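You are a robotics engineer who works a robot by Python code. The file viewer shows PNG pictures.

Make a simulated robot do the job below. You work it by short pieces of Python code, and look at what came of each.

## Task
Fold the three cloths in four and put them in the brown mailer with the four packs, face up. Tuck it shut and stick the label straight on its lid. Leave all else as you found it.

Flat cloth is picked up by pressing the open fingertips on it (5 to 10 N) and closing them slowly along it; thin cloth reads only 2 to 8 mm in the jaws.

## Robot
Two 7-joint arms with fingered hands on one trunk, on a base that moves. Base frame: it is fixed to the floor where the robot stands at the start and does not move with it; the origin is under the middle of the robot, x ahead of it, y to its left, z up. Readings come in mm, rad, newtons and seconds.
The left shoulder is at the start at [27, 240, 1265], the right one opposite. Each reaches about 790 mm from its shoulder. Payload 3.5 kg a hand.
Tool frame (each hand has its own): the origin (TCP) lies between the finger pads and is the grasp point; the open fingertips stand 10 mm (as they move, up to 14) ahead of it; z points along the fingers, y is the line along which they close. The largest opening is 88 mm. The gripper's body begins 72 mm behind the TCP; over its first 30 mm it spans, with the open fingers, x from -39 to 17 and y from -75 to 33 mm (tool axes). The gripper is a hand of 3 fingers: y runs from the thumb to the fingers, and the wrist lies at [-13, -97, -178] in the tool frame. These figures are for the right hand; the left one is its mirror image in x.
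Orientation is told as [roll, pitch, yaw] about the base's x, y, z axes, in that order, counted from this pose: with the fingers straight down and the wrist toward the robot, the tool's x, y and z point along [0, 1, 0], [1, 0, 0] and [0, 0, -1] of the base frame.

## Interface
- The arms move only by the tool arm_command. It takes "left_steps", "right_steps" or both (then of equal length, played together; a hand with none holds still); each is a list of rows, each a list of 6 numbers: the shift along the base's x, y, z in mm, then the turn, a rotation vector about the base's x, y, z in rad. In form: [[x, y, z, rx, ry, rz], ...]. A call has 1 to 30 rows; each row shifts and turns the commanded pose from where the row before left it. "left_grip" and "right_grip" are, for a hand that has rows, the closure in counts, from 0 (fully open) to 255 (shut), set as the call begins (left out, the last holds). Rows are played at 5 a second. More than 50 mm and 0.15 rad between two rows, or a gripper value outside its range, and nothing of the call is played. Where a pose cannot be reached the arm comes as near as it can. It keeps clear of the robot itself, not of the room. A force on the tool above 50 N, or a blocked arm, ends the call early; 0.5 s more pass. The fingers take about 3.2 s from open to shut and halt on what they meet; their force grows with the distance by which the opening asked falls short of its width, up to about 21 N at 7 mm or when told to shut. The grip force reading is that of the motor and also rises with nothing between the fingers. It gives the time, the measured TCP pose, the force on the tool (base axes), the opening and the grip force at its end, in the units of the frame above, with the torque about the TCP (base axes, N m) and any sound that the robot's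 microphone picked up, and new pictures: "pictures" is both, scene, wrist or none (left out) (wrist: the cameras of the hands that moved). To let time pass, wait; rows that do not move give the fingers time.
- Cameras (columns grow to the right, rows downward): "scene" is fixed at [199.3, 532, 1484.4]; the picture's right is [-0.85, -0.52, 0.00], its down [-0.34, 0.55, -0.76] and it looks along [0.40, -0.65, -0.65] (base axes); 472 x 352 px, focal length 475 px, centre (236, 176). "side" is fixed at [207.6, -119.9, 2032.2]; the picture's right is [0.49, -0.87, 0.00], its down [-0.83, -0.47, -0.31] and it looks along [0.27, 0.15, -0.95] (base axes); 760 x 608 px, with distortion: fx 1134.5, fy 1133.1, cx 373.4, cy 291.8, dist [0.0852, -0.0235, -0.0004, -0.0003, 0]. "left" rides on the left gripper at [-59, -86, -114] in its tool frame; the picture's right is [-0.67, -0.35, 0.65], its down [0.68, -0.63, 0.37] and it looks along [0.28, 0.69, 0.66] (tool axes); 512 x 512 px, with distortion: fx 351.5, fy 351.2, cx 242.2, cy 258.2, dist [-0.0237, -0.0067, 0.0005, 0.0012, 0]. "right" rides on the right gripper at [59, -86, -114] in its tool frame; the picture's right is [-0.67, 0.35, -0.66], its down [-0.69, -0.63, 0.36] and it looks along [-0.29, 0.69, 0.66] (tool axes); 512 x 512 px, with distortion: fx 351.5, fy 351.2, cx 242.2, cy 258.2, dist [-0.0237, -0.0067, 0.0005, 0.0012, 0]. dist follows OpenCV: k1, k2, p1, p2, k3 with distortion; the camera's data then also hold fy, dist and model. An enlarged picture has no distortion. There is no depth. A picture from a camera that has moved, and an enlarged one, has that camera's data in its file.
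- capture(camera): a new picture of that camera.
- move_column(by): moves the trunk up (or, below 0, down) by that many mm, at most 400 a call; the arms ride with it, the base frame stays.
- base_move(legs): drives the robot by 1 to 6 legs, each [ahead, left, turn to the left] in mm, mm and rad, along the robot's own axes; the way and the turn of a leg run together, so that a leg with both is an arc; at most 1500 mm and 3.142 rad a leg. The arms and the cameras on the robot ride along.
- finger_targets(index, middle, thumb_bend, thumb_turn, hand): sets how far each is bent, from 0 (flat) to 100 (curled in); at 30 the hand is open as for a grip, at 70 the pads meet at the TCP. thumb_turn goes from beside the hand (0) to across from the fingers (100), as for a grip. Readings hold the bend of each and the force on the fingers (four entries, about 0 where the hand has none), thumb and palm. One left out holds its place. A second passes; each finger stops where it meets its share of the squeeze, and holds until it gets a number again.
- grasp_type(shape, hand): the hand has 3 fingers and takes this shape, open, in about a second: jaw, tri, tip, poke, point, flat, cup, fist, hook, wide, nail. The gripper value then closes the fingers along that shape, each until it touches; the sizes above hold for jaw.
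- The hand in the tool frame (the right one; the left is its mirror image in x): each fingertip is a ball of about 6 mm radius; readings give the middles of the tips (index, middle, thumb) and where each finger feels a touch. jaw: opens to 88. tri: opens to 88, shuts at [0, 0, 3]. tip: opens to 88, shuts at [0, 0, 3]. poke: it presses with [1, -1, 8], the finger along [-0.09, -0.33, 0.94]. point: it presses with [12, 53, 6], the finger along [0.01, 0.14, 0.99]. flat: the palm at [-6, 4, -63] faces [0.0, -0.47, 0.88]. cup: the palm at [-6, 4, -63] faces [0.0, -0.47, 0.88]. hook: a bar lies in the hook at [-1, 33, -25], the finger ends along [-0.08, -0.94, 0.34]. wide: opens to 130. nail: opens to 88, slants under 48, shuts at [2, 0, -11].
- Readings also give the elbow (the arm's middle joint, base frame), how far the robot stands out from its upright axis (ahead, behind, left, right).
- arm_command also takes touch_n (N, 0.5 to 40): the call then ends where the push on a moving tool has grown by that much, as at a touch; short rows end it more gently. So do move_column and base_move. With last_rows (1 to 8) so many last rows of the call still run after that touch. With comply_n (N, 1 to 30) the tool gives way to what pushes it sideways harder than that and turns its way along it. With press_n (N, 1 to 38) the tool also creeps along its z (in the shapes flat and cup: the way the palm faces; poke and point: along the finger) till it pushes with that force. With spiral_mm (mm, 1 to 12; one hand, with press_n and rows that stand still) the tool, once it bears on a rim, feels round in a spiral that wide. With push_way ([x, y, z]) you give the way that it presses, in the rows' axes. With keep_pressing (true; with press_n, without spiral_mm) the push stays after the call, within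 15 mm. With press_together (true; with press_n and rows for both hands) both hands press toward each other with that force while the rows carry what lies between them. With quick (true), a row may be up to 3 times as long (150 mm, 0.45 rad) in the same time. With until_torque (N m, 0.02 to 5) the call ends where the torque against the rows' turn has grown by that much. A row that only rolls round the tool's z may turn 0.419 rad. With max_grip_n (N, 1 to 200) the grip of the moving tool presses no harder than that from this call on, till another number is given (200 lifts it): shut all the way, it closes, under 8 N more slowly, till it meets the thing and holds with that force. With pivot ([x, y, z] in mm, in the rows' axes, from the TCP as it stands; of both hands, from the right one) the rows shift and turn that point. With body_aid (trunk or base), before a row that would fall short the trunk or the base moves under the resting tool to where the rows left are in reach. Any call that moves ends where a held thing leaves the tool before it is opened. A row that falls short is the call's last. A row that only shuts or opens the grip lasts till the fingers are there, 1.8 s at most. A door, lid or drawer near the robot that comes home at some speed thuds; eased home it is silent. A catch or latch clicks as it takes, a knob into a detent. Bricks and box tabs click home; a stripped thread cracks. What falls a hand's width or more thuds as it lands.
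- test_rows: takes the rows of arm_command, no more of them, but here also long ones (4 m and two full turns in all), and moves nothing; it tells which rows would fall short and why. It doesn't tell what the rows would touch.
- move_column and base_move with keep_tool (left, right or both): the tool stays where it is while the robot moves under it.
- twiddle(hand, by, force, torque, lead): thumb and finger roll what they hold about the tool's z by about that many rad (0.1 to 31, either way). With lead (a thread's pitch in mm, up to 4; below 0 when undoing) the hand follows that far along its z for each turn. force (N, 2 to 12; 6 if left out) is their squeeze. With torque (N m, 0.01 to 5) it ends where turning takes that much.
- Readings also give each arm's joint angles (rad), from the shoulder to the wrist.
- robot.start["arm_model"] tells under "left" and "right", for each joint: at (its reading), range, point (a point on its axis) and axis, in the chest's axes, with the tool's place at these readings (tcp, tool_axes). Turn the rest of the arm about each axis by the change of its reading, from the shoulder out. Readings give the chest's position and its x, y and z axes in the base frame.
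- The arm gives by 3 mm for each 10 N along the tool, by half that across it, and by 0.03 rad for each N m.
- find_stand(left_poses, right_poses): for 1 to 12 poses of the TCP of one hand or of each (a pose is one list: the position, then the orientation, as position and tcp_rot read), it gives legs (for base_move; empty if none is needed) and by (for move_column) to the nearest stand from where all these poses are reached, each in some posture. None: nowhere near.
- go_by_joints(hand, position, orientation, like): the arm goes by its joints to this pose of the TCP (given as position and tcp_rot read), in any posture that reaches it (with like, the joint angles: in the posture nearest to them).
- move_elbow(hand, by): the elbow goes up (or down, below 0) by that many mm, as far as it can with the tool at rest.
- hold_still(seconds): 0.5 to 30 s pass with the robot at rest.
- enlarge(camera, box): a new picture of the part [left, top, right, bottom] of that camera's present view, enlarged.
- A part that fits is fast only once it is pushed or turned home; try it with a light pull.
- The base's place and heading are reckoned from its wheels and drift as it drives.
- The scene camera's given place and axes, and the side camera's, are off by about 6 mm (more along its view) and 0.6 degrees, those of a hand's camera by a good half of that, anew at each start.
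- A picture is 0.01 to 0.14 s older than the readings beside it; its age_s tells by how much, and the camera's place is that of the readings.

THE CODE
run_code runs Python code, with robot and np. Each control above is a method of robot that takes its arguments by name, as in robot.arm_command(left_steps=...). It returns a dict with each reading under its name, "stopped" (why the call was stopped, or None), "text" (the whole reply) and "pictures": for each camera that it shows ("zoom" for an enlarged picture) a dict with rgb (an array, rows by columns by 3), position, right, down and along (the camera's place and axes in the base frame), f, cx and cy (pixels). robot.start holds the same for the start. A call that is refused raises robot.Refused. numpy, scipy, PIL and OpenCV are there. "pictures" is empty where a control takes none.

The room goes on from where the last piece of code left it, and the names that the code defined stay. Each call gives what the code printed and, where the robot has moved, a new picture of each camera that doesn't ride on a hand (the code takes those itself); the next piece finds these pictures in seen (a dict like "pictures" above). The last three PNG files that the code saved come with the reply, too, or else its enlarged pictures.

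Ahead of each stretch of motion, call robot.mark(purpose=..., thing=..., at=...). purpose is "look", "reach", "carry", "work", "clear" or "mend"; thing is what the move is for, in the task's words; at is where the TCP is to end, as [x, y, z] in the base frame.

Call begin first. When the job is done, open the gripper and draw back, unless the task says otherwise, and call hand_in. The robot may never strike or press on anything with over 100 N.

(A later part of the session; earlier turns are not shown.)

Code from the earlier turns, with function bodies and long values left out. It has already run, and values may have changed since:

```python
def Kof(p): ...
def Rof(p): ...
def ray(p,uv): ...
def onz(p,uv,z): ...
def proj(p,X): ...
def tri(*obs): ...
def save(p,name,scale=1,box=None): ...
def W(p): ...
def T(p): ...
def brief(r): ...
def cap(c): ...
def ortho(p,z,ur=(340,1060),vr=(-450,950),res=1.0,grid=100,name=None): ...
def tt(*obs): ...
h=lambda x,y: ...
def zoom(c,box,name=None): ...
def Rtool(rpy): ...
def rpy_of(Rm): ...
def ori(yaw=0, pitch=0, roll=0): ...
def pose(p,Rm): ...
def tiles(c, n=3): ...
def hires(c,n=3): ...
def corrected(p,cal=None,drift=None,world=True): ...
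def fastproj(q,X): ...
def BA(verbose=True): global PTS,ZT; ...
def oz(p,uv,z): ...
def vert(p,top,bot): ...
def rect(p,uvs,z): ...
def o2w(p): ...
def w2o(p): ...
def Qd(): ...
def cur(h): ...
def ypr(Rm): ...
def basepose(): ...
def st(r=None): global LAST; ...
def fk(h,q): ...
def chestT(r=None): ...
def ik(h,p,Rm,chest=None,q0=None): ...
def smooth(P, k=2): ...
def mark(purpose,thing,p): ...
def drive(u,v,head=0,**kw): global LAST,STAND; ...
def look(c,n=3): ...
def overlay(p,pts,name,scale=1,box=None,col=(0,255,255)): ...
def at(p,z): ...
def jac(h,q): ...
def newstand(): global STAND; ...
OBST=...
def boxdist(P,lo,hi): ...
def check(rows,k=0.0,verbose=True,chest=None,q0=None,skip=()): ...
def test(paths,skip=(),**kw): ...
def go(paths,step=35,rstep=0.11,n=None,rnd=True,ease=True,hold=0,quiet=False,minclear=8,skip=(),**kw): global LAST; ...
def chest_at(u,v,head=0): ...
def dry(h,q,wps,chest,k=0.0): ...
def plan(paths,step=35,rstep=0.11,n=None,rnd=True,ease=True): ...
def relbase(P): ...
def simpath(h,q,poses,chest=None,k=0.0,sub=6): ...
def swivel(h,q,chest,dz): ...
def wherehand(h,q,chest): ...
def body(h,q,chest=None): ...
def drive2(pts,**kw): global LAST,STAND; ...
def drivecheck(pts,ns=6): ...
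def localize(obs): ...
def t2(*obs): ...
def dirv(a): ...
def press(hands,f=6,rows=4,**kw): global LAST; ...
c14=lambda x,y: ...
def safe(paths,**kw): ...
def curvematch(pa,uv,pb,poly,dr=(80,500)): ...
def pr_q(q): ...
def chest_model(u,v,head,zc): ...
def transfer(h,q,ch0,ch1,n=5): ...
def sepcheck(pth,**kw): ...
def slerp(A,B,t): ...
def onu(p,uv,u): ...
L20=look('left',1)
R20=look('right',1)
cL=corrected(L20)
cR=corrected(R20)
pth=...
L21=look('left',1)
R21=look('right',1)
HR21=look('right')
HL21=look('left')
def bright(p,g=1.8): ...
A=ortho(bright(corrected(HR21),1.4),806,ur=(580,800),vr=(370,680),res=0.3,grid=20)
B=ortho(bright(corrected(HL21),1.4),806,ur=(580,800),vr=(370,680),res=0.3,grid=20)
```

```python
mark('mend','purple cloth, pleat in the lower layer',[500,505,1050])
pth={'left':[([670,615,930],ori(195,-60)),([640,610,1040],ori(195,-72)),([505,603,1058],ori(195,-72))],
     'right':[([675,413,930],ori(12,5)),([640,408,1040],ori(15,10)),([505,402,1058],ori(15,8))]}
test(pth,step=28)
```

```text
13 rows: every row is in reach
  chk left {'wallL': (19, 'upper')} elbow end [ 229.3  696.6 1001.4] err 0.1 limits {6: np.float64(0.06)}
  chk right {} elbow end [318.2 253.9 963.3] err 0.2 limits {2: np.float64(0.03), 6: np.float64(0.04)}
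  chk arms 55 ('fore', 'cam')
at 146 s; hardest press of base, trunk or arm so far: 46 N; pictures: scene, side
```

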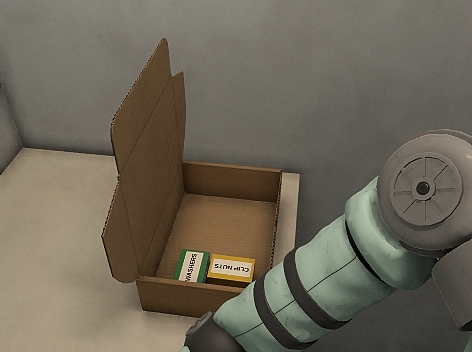

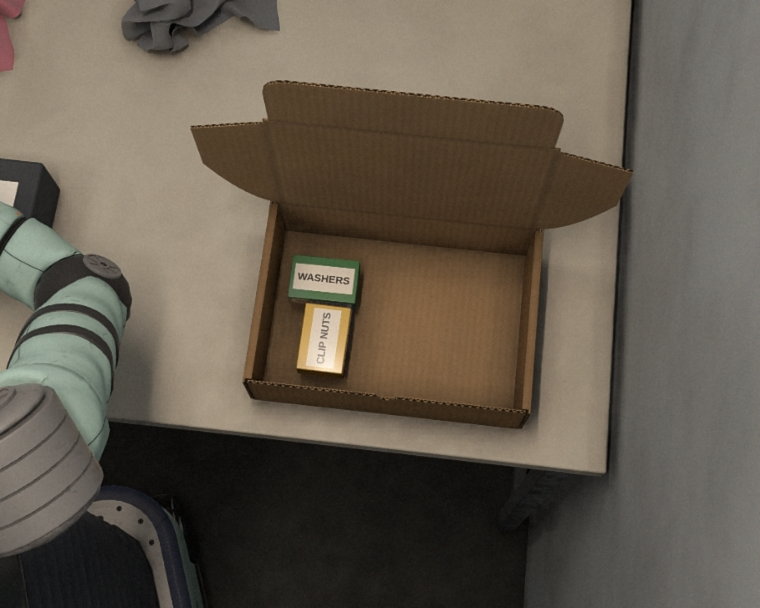

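```python
pth={'left':[([672,615,930],ori(195,-60)),([625,610,1058],ori(195,-75))],
     'right':[([678,413,930],ori(12,5)),([625,409,1058],ori(15,8))]}
test(pth,step=28)
go(pth,step=28,minclear=25)
bu,bv,bh=basepose()
drive2([(bu-135,bv-10,bh)])
robot.hold_still(seconds=1.0)
R22=look('right',1);L22=look('left',1);save(bright(R22,1.4),'a.png',2);save(bright(L22,1.4),'b.png',2)
```

```text
9 rows: every row is in reach
  chk left {'wallL': (53, 'upper')} elbow end [ 283.1  663.  1022.7] err 0.2 limits {}
  chk right {} elbow end [449.9 193.  999.4] err 0.1 limits {}
  chk arms 51 ('fore', 'cam')
t 149.3 stopped None base [123.7 295.2  21.4] chest [ 121.8  290.1 1206.1] bow 4.8 out [600.0, 260.0, 350.0, 320.0] trunk [-282.0, 173.0]
  left [ 625.6  610.7 1058.4] ypr [-164.5  -74.8    0.7] F [-1.2  1.2 -0.6] w 0.0 gf 20.8 ff [0.0, 0.1, 0.1, 0.0, 0.0, 0.0] elb [ 282.5  659.8 1022. ] q [0.87, 0.32, -0.37, 1.84, 1.14, -2.25, -1.75]
  right [ 624.9  409.2 1057.1] ypr [14.9  7.6  0. ] F [ 2.2  0.3 -2.7] w 0.0 gf 21.0 ff [0.0, 0.0, 0.0, 0.1, 0.0, 0.0] elb [ 482.6  161.8 1021. ] q [0.9, 0.22, -0.44, 1.96, 1.13, -2.62, 1.85]
  >> left joints allow a turn about the tool's z of: [0.698, -1.92] | right joints allow a turn about the tool's z of: [0.524, -2.967] | hardest press of base, trunk or arm so far: 46 N
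t 155.2 stopped stopped in leg 1: the robot was blocked (the scanner: something stands in the base's way); the commanded pose is now the measured one base [ 13.3 284.2  21.2] chest [  13.4  283.  1206.1] bow 4.8 out [600.0, 260.0, 350.0, 320.0] trunk [-282.0, 173.0]
  left [ 517.1  602.9 1058.2] ypr [-164.6  -74.8    0.7] F [-1.2  0.7 -0.9] w 0.0 gf 20.7 ff [0.0, 0.1, 0.0, 0.0, 0.0, 0.0] elb [ 174.   652.3 1022. ] q [0.87, 0.32, -0.37, 1.84, 1.14, -2.25, -1.75]
  right [ 516.4  401.9 1057.6] ypr [14.8  8.  -0. ] F [-0.7  0.5 -2.5] w 0.0 gf 21.1 ff [0.1, 0.1, 0.0, 0.1, 0.0, 0.1] elb [ 373.8  153.4 1021. ] q [0.9, 0.22, -0.44, 1.97, 1.12, -2.62, 1.85]
  >> hardest press of base, trunk or arm so far: 46 N | stops so far: 1 | stopped in leg 1: the robot was blocked (the scanner: something stands in the base's way); the commanded pose is now the measured one
at 156 s; hardest press of base, trunk or arm so far: 46 N; pictures: scene, side, a.png, b.png
```

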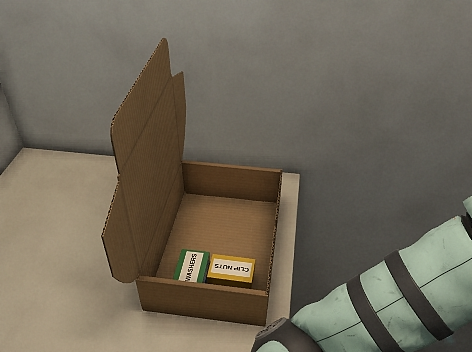

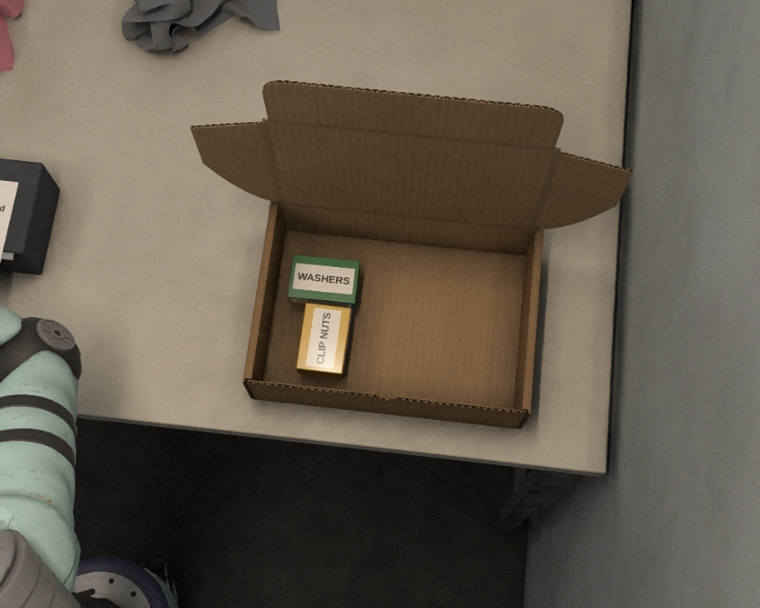

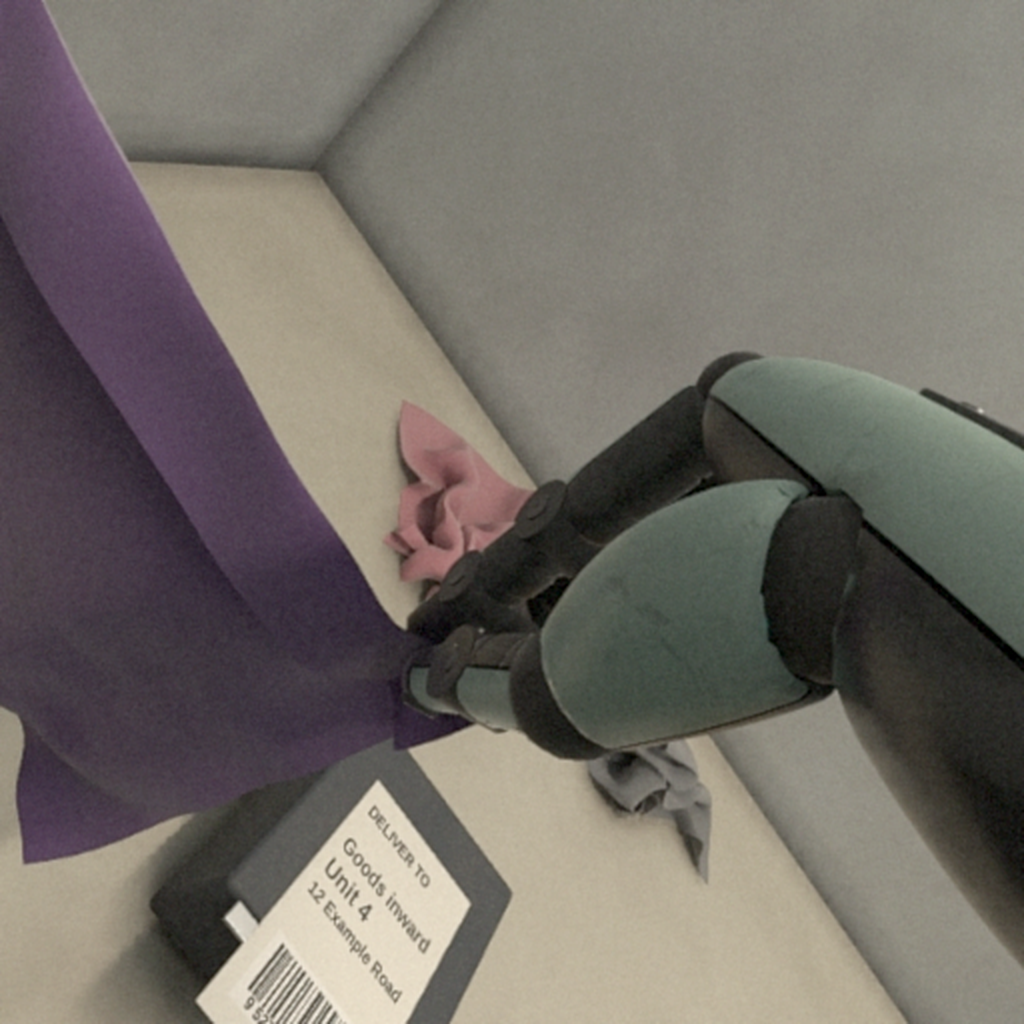

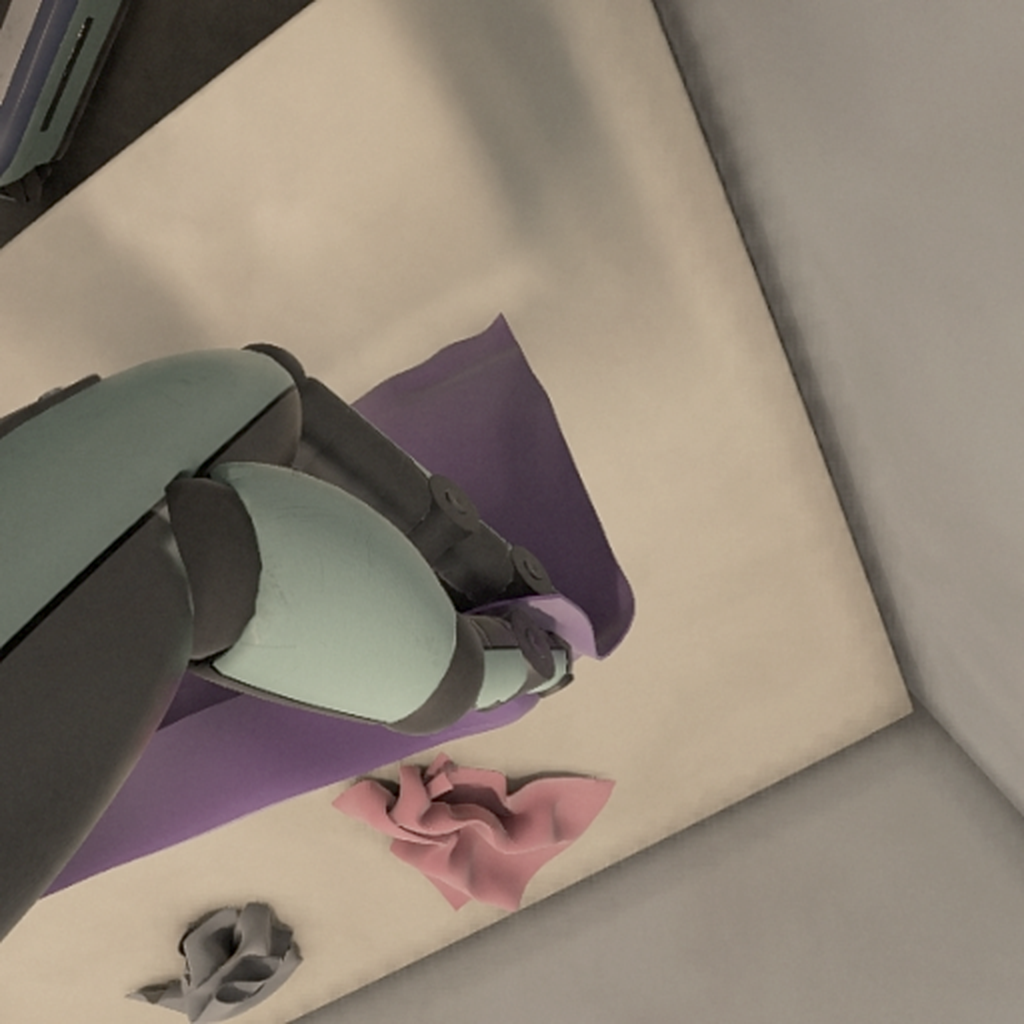

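```python
st()
print(OBST)
```

```text
t 155.2 stopped stopped in leg 1: the robot was blocked (the scanner: something stands in the base's way); the commanded pose is now the measured one base [ 13.3 284.2  21.2] chest [  13.4  283.  1206.1] bow 4.8 out [600.0, 260.0, 350.0, 320.0] trunk [-282.0, 173.0]
  left [ 517.1  602.9 1058.2] ypr [-164.6  -74.8    0.7] F [-1.2  0.7 -0.9] w 0.0 gf 20.7 ff [0.0, 0.1, 0.0, 0.0, 0.0, 0.0] elb [ 174.   652.3 1022. ] q [0.87, 0.32, -0.37, 1.84, 1.14, -2.25, -1.75]
  right [ 516.4  401.9 1057.6] ypr [14.8  8.  -0. ] F [-0.7  0.5 -2.5] w 0.0 gf 21.1 ff [0.1, 0.1, 0.0, 0.1, 0.0, 0.1] elb [ 373.8  153.4 1021. ] q [0.9, 0.22, -0.44, 1.97, 1.12, -2.62, 1.85]
  >> hardest press of base, trunk or arm so far: 46 N | stops so far: 1 | stopped in leg 1: the robot was blocked (the scanner: something stands in the base's way); the commanded pose is now the measured one
{'wallL': ([-500, 768, 0], [1100, 900, 2000]), 'wallR': ([-500, -600, 0], [1100, -412, 2000]), 'wallB': ([1025, -600, 0], [1200, 900, 2000]), 'table': ([371, -410, 760], [1030, 760, 807]), 'disp': ([494, 236, 800], [636, 360, 883]), 'box': ([402, -317, 800], [612, -17, 888]), 'lid': ([600, -335, 880], [640, -15, 1170]), 'wingL': ([600, -20, 885], [622, 42, 1060]), 'wingR': ([595, -382, 885], [620, -330, 1060])}
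at 156 s; hardest press of base, trunk or arm so far: 46 N; pictures: none, as the robot has not moved
```

```python
pr=look('right',1);pl=look('left',1)
save(pr,'r.png',1.5);save(pl,'l.png',1.5)
P={'left':[((570,603,965),ori(195,-70))],'right':[((570,402,965),ori(15,8))]}
test(P)
```

```text
5 rows: every row is in reach
  chk left {} elbow end [ 185.4  640.5 1024.2] err 0.0 limits {}
  chk right {} elbow end [ 390.8   97.9 1026.4] err 0.0 limits {}
  chk arms 53 ('fore', 'cam')
at 156 s; hardest press of base, trunk or arm so far: 46 N; pictures: scene, side, r.png, l.png
```

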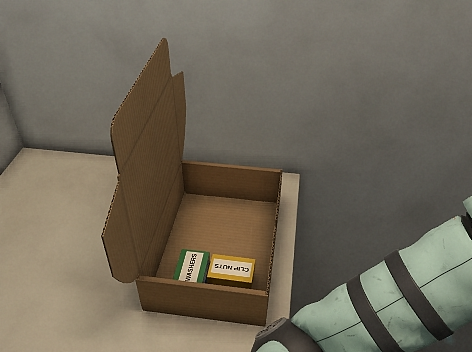

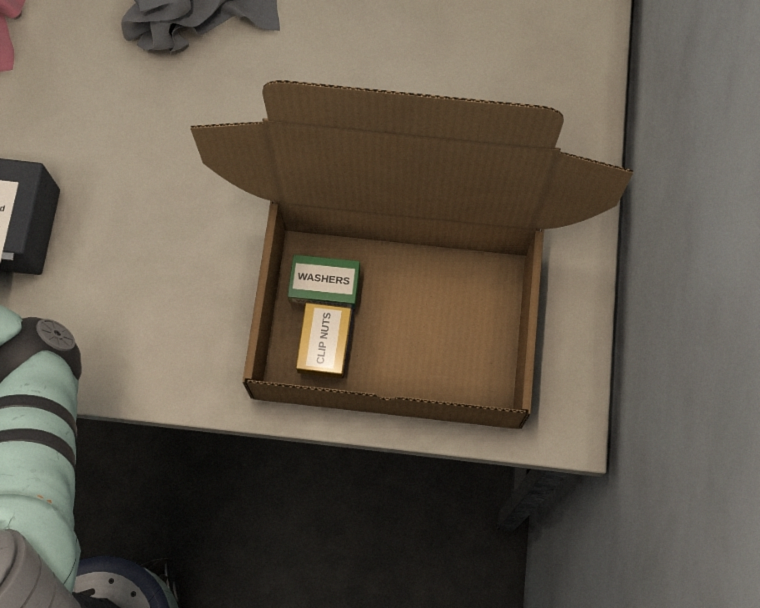

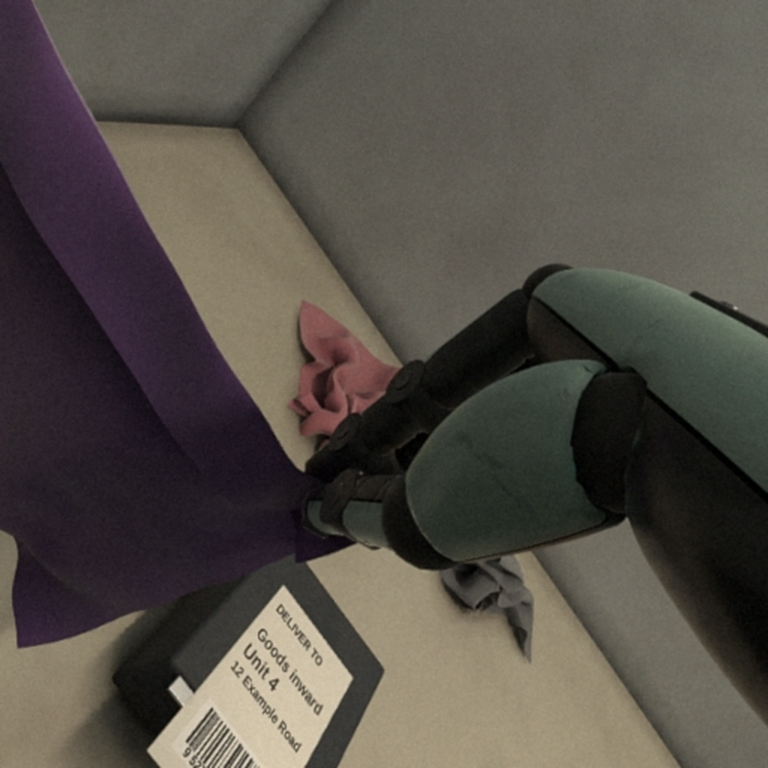

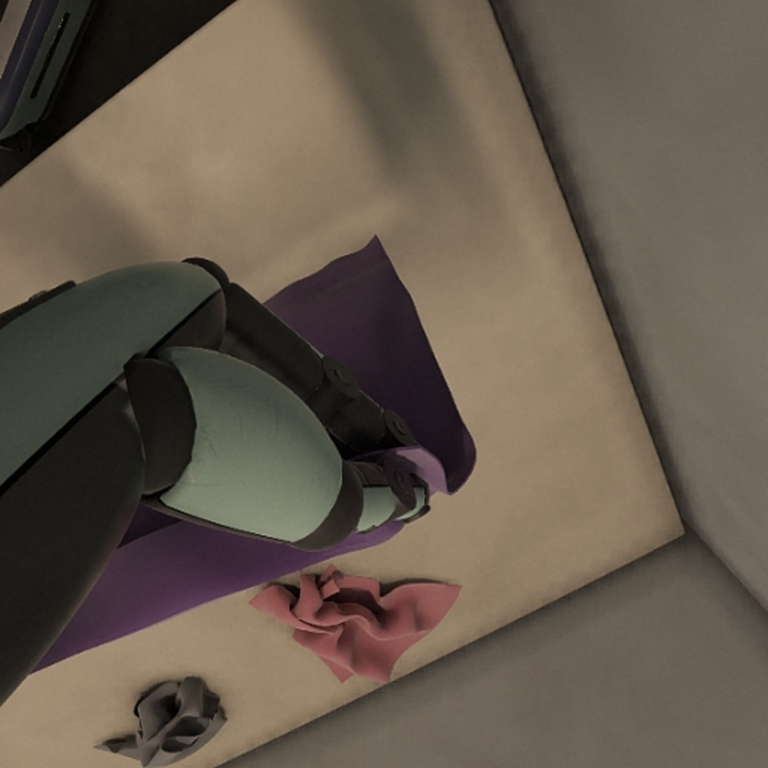

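```python
mark('work','purple cloth',(685,613,965))
go({'left':[((528,603,1015),ori(195,-73)),((575,603,965),ori(195,-70))],'right':[((528,402,1015),ori(15,8)),((575,402,965),ori(15,8))]},step=25)
print(drivecheck([(123,295,21.2)]))
pr=look('right',1);pl=look('left',1)
save(pr,'r.png',1.5);save(pl,'l.png',1.5)
```

```text
t 158.7 stopped None base [ 13.3 284.2  21.2] chest [  13.9  282.9 1205.9] bow 4.8 out [650.0, 260.0, 340.0, 380.0] trunk [-282.0, 173.0]
  left [575.2 603.7 964.7] ypr [-164.8  -70.1    0.2] F [-1.1  1.9  0.7] w 0.0 gf 21.6 ff [0.0, 0.0, 0.1, 0.0, 0.1, 0.0] elb [ 186.8  641.5 1029. ] q [0.92, 0.29, -0.51, 1.44, 0.92, -1.8, -1.98]
  right [575.4 403.  964.9] ypr [14.8  8.1  0. ] F [ 0.6 -0.3 -0.4] w 0.0 gf 20.6 ff [0.1, 0.0, 0.0, 0.1, 0.1, 0.1] elb [ 390.8   98.5 1028. ] q [0.87, 0.42, -0.65, 1.74, 0.82, -1.94, 1.61]
  >> left joints allow a turn about the tool's z of: [0.698, -2.443] | right joints allow a turn about the tool's z of: [1.396, -2.793] | hardest press of base, trunk or arm so far: 46 N | stops so far: 1
drive {}
63
at 159 s; hardest press of base, trunk or arm so far: 46 N; pictures: scene, side, r.png, l.png
```

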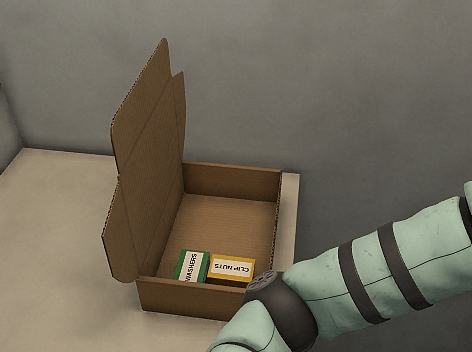

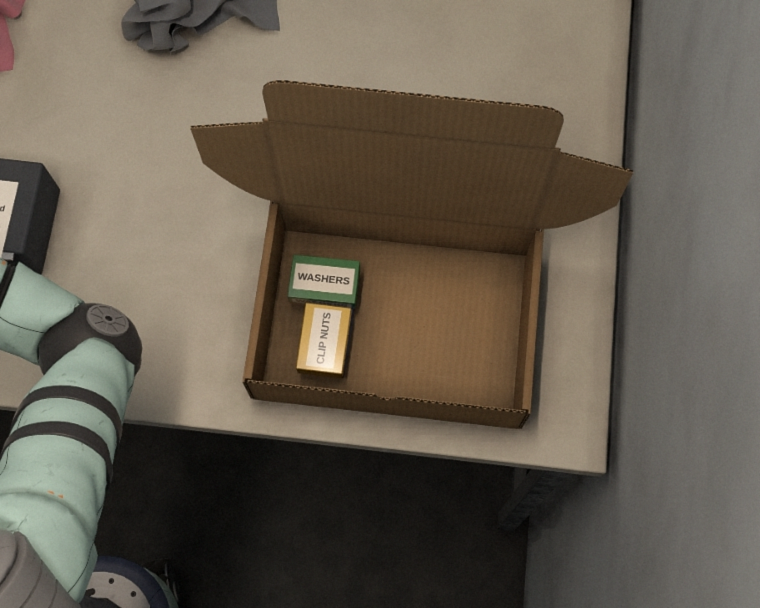

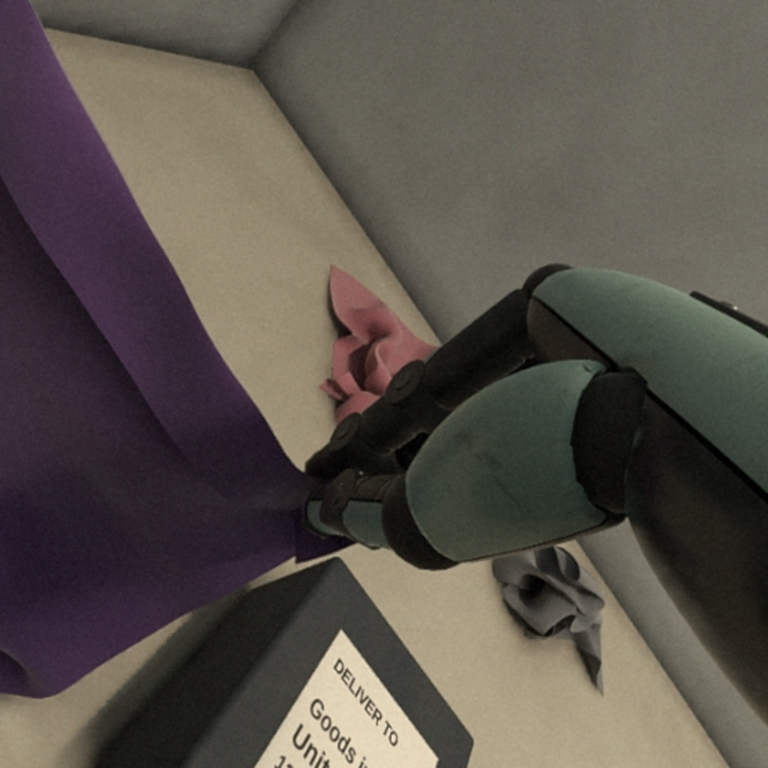

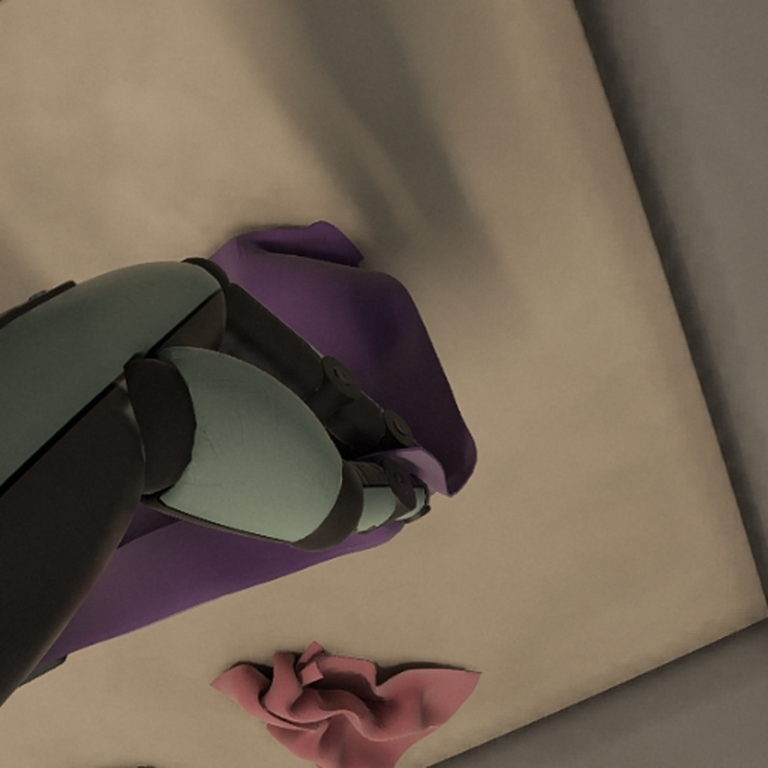

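```python
drive2([(123,295,21.2)])
pr=look('right',1);pl=look('left',1)
save(pr,'r.png',1.5);save(pl,'l.png',1.5)
```

```text
t 160.6 stopped None base [127.3 296.2  21.2] chest [ 124.8  294.8 1205.9] bow 4.9 out [650.0, 260.0, 340.0, 380.0] trunk [-282.0, 173.0]
  left [685.9 614.3 964.8] ypr [-164.8  -70.1    0.2] F [-0.7  2.4 -1.5] w 0.0 gf 21.4 ff [0.1, 0.1, 0.0, 0.0, 0.1, 0.0] elb [ 297.2  653.5 1029. ] q [0.91, 0.29, -0.51, 1.44, 0.92, -1.8, -1.98]
  right [685.7 414.  964.8] ypr [14.8  8.  -0. ] F [ 2.3  1.4 -2.4] w 0.0 gf 20.5 ff [0.0, 0.1, 0.0, 0.1, 0.0, 0.0] elb [ 499.9  110.  1028. ] q [0.87, 0.42, -0.65, 1.74, 0.82, -1.95, 1.61]
  >> hardest press of base, trunk or arm so far: 46 N | stops so far: 1
at 161 s; hardest press of base, trunk or arm so far: 46 N; pictures: scene, side, r.png, l.png
```

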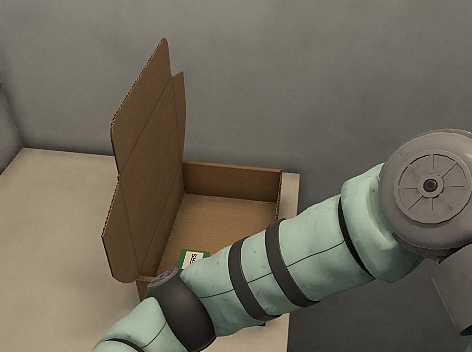

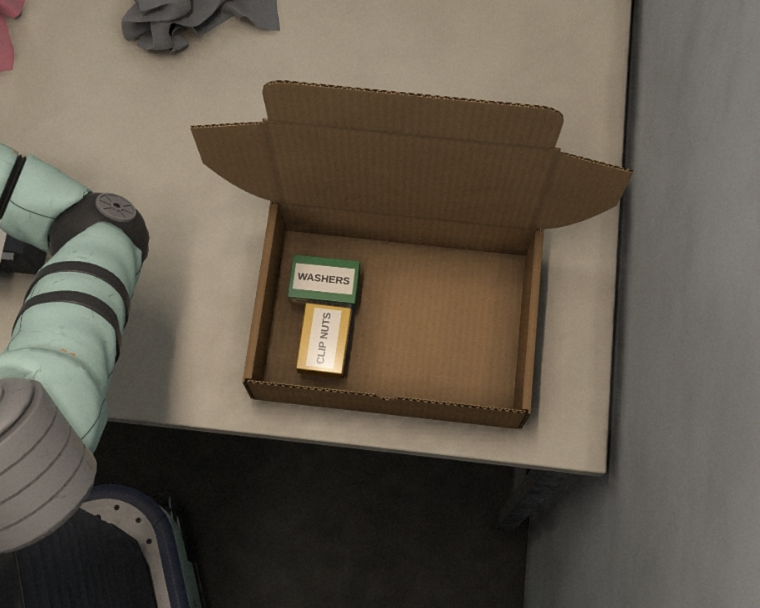

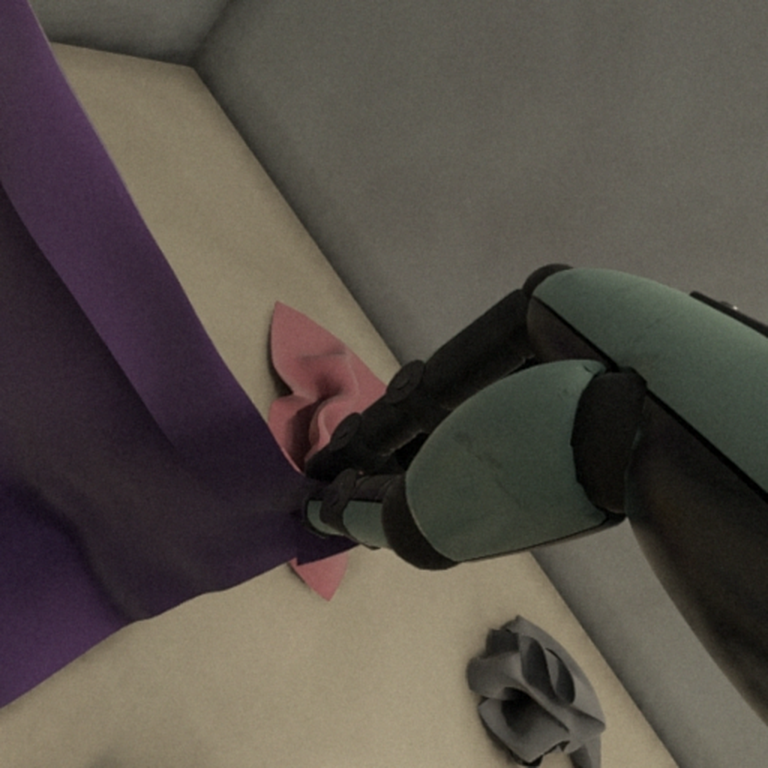

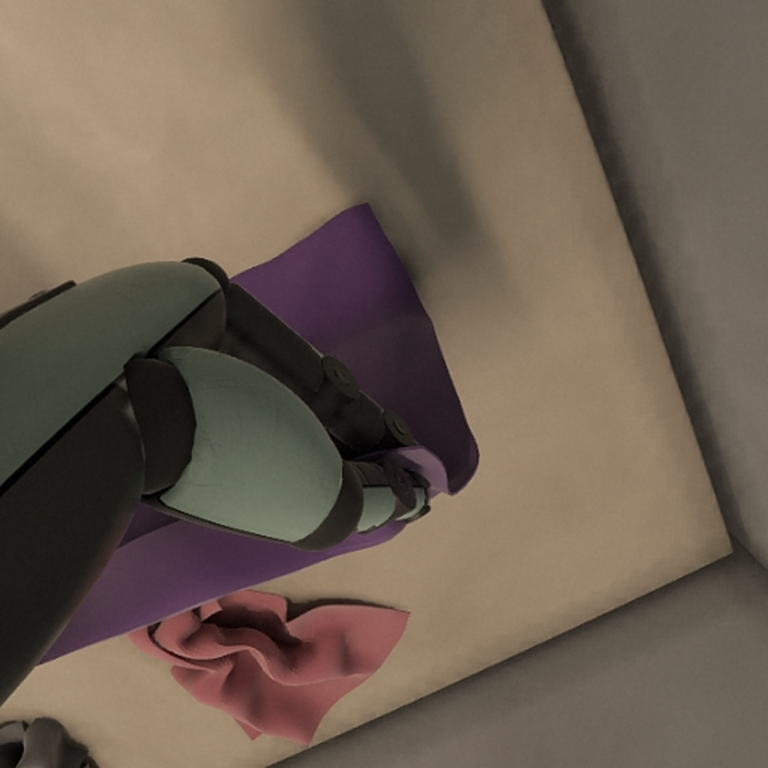

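```python
P={'left':[((748,614,905),ori(195,-65))],'right':[((748,414,905),ori(15,10))]}
test(P)
mark('work','purple cloth',(748,414,905))
go(P,step=25)
R23=look('right',3);L23=look('left',3)
save(R23,'r.png',0.75);save(L23,'l.png',0.75)
print(R23['rgb'].shape)
```

```text
3 rows: every row is in reach
  chk left {} elbow end [ 350.3  609.5 1075.2] err 0.3 limits {}
  chk right {} elbow end [ 510.   109.  1036.9] err 0.0 limits {}
  chk arms 60 ('fore', 'cam')
t 163.0 stopped None base [127.1 296.2  21.2] chest [ 123.7  294.5 1205.9] bow 4.8 out [710.0, 260.0, 300.0, 390.0] trunk [-282.0, 173.0]
  left [748.3 614.5 905.3] ypr [-165.7  -65.4   -0.5] F [-1.2  1.4 -0.2] w 0.0 gf 20.7 ff [0.0, 0.1, 0.1, 0.1, 0.0, 0.0] elb [ 346.6  611.  1075. ] q [1.13, 0.16, -0.57, 0.81, 0.86, -1.41, -2.24]
  right [747.1 413.5 905.7] ypr [14.8 10.2 -0.1] F [ 0.7 -1.8 -0.2] w 0.0 gf 20.9 ff [0.0, 0.1, 0.1, 0.0, 0.1, 0.0] elb [ 505.8  108.6 1035. ] q [0.9, 0.45, -0.74, 1.44, 0.63, -1.51, 1.44]
  >> left joints allow a turn about the tool's z of: [0.873, -2.618] | right joints allow a turn about the tool's z of: [1.222, -1.92] | hardest press of base, trunk or arm so far: 46 N | stops so far: 1
(1536, 1536, 3)
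at 163 s; hardest press of base, trunk or arm so far: 46 N; pictures: scene, side, r.png, l.png
```

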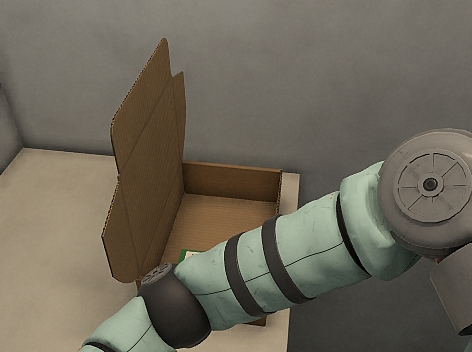

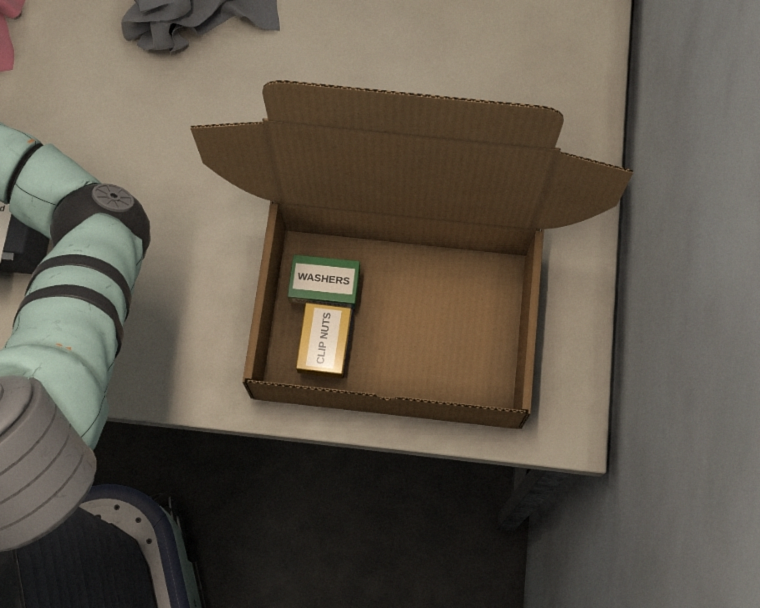

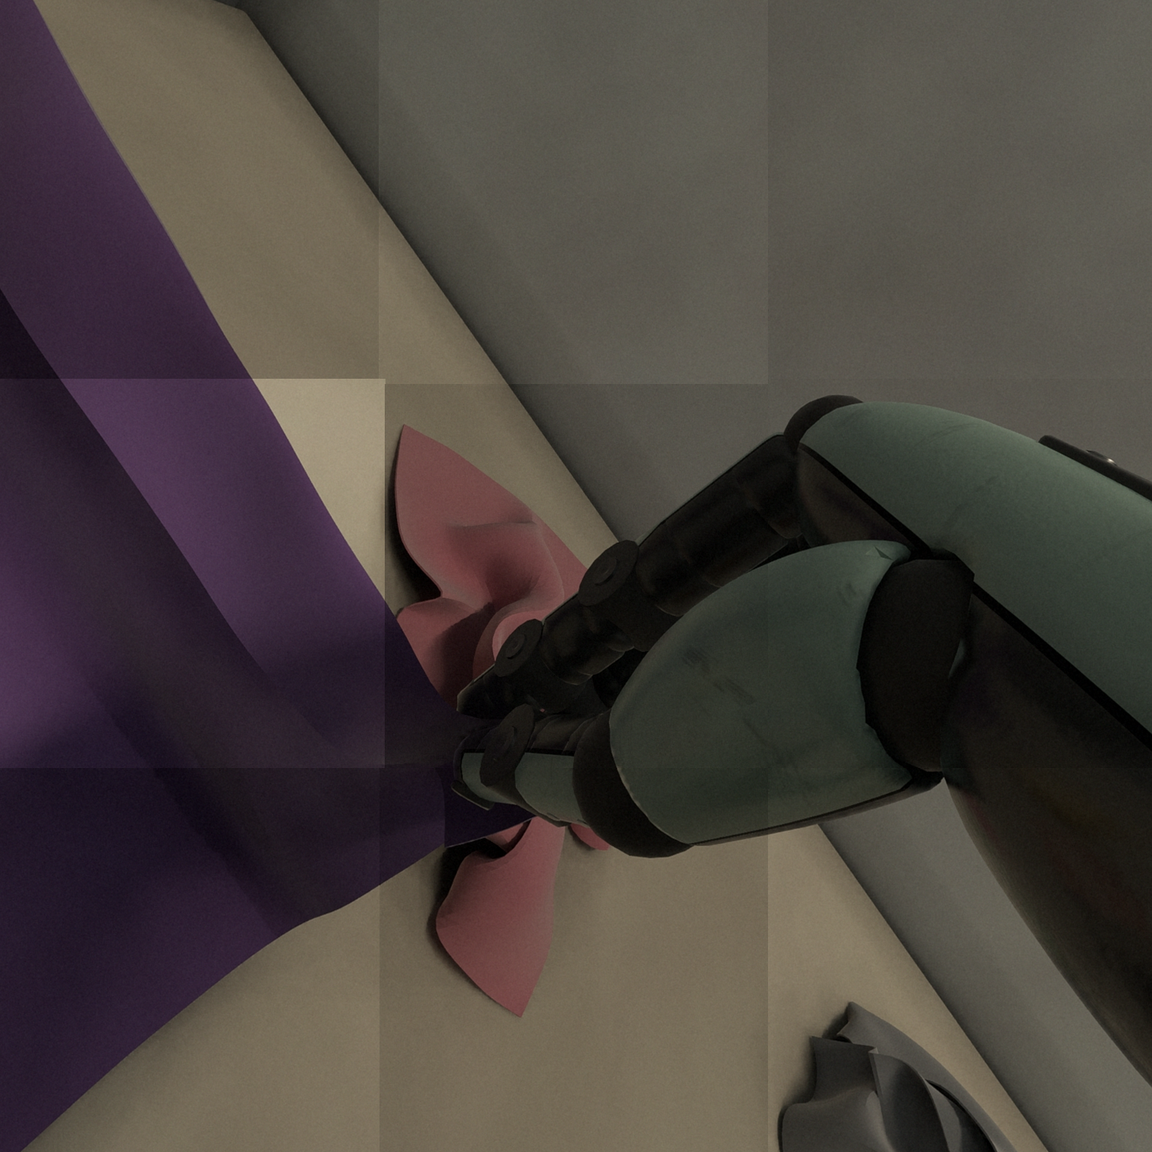

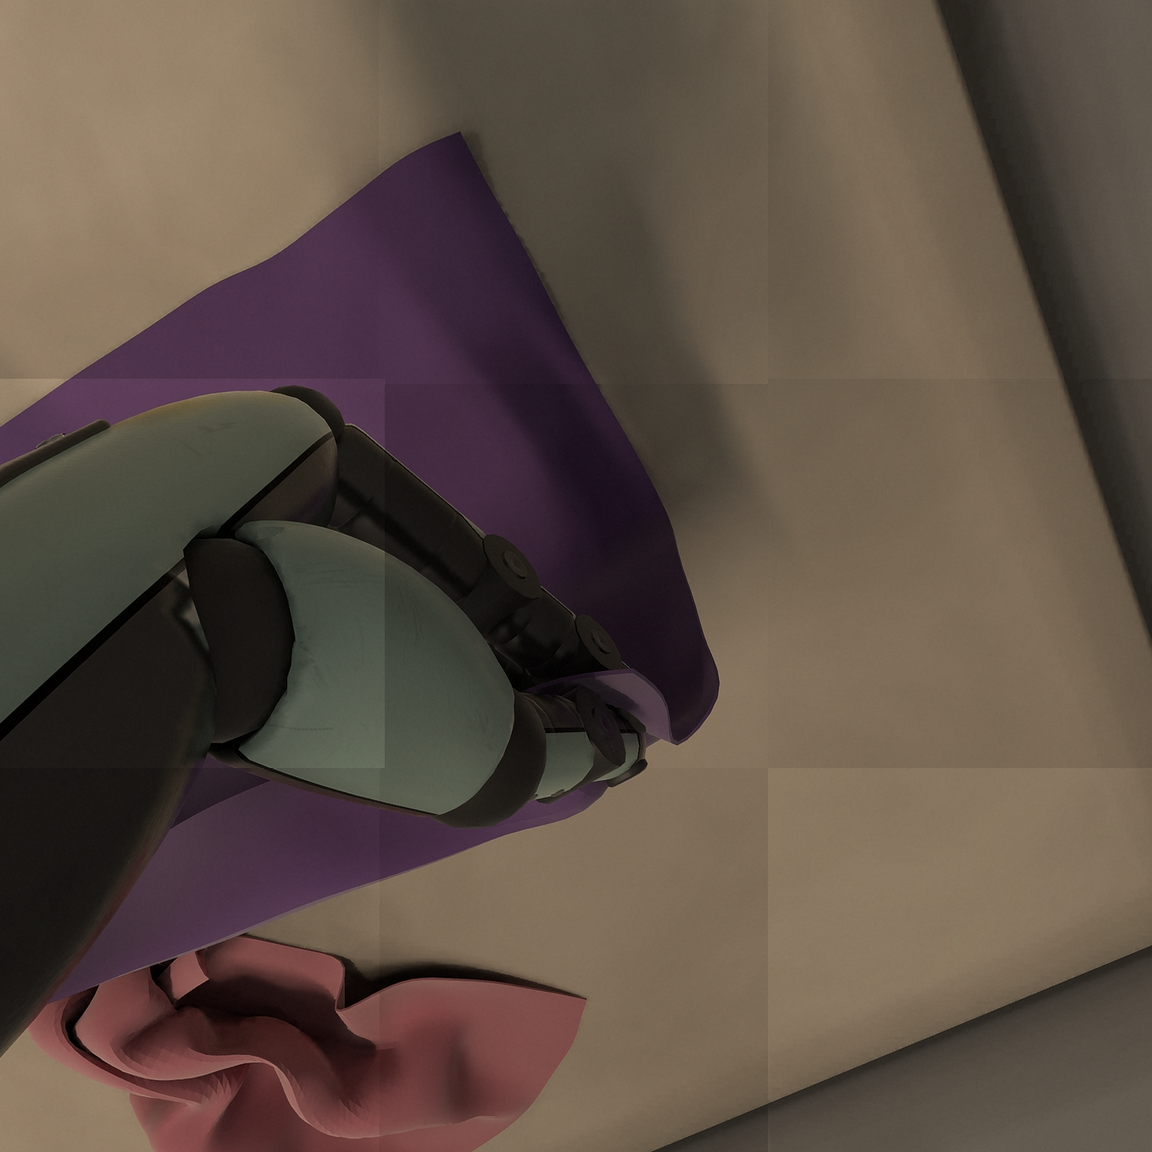

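```python
s=1/0.75
localize([(R23,'pinkA',np.array([404,425])*s),(R23,'pinkC',np.array([521,1017])*s),(L23,'pinkA',np.array([587,998])*s)])
Lc=corrected(L23);Rc=corrected(R23)
for uv in [(461,131),(270,258),(100,357),(0,427),(560,315),(640,460)]:
    print('L',uv,oz(Lc,np.array(uv)*s,807))
for uv in [(22,1151),(150,1040),(290,930)]:
    print('R',uv,oz(Rc,np.array(uv)*s,807))
print(cur('left')[0],cur('right')[0])
a=ortho(Lc,807,(480,960),(300,760),0.7,50);b=ortho(Rc,807,(480,960),(300,760),0.7,50)
save(np.hstack([a,b]),'o.png')
```

```text
drift [6.4 2.4] 0.68 res [ 2.4  6.  16.2] base [126.7 298.3  21.1]
L (461, 131) [645.6 651.3 807. ]
L (270, 258) [642.  594.2 807. ]
L (100, 357) [635.9 540.8 807. ]
L (0, 427) [634.2 504.7 807. ]
L (560, 315) [694.5 648.3 807. ]
L (640, 460) [740.6 645.9 807. ]
R (22, 1151) [683.4 405.  807. ]
R (150, 1040) [709.8 401.9 807. ]
R (290, 930) [748.3 395.3 807. ]
[748.2 615.9 905.3] [746.8 414.9 905.7]
at 163 s; hardest press of base, trunk or arm so far: 46 N; pictures: o.png
```

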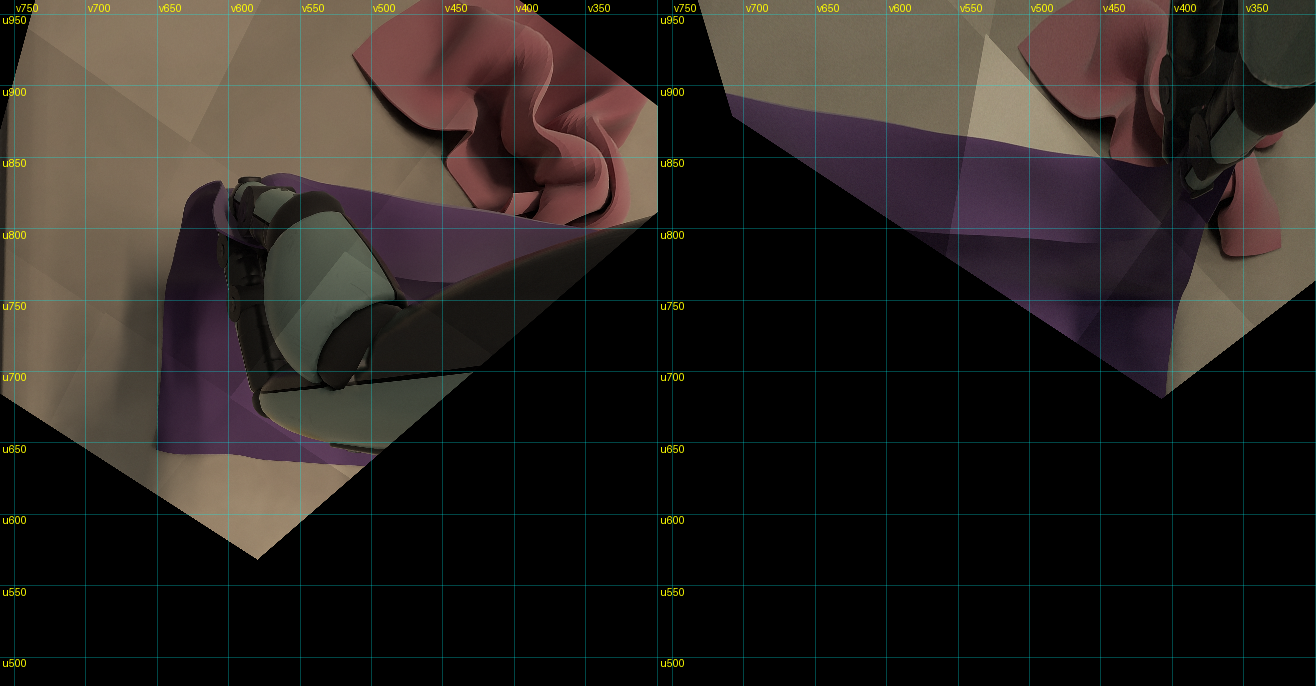

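```python
P={'left':[((718,620,890),ori(194,-58)),((683,624,856),ori(192,-50)),((671,626,826),ori(191,-45))],
   'right':[((708,420,890),ori(12,7)),((670,424,855),ori(8,3)),((658,425,822),ori(6,0))]}
test(P,step=22)
mark('work','purple cloth',(658,425,822))
go(P,step=22)
R24=look('right',3);L24=look('left',3)
save(R24,'r.png',0.66);save(L24,'l.png',0.66)
Lc=corrected(L24);Rc=corrected(R24)
a=ortho(Lc,808,(560,840),(340,720),0.55,50);b=ortho(Rc,808,(560,840),(340,720),0.55,50)
save(np.hstack([a,b]),'o.png')
```

```text
7 rows: every row is in reach
  chk left {'table': (54, 'palm')} elbow end [ 332.1  619.4 1051.1] err 0.2 limits {}
  chk right {'disp': (42, 'palm')} elbow end [461.1 133.8 986.8] err 0.1 limits {}
t 165.0 stopped None base [126.7 298.3  21.1] chest [ 122.9  296.7 1205.9] bow 4.8 out [640.0, 260.0, 310.0, 350.0] trunk [-282.0, 173.0]
  left [669.9 625.8 825.6] ypr [-168.4  -44.8    0.1] F [0.2 0.9 1. ] w 0.0 gf 21.4 ff [0.0, 0.0, 0.0, 0.0, 0.0, 0.0] elb [ 329.1  620.2 1050. ] q [1.03, 0.18, -0.52, 0.79, 1.09, -1.72, -2.29]
  right [657.9 425.6 822.1] ypr [ 6.2 -0.4  0.2] F [ 1.7 -0.1  1. ] w 0.0 gf 20.9 ff [0.1, 0.1, 0.0, 0.0, 0.0, 0.0] elb [459.3 132.9 987. ] q [0.75, 0.28, -0.76, 1.44, 0.61, -1.73, 1.69]
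  >> left joints allow a turn about the tool's z of: [1.047, -2.793] | right joints allow a turn about the tool's z of: [1.222, -2.269] | hardest press of base, trunk or arm so far: 46 N | stops so far: 1
at 165 s; hardest press of base, trunk or arm so far: 46 N; pictures: scene, side, r.png, l.png, o.png
```

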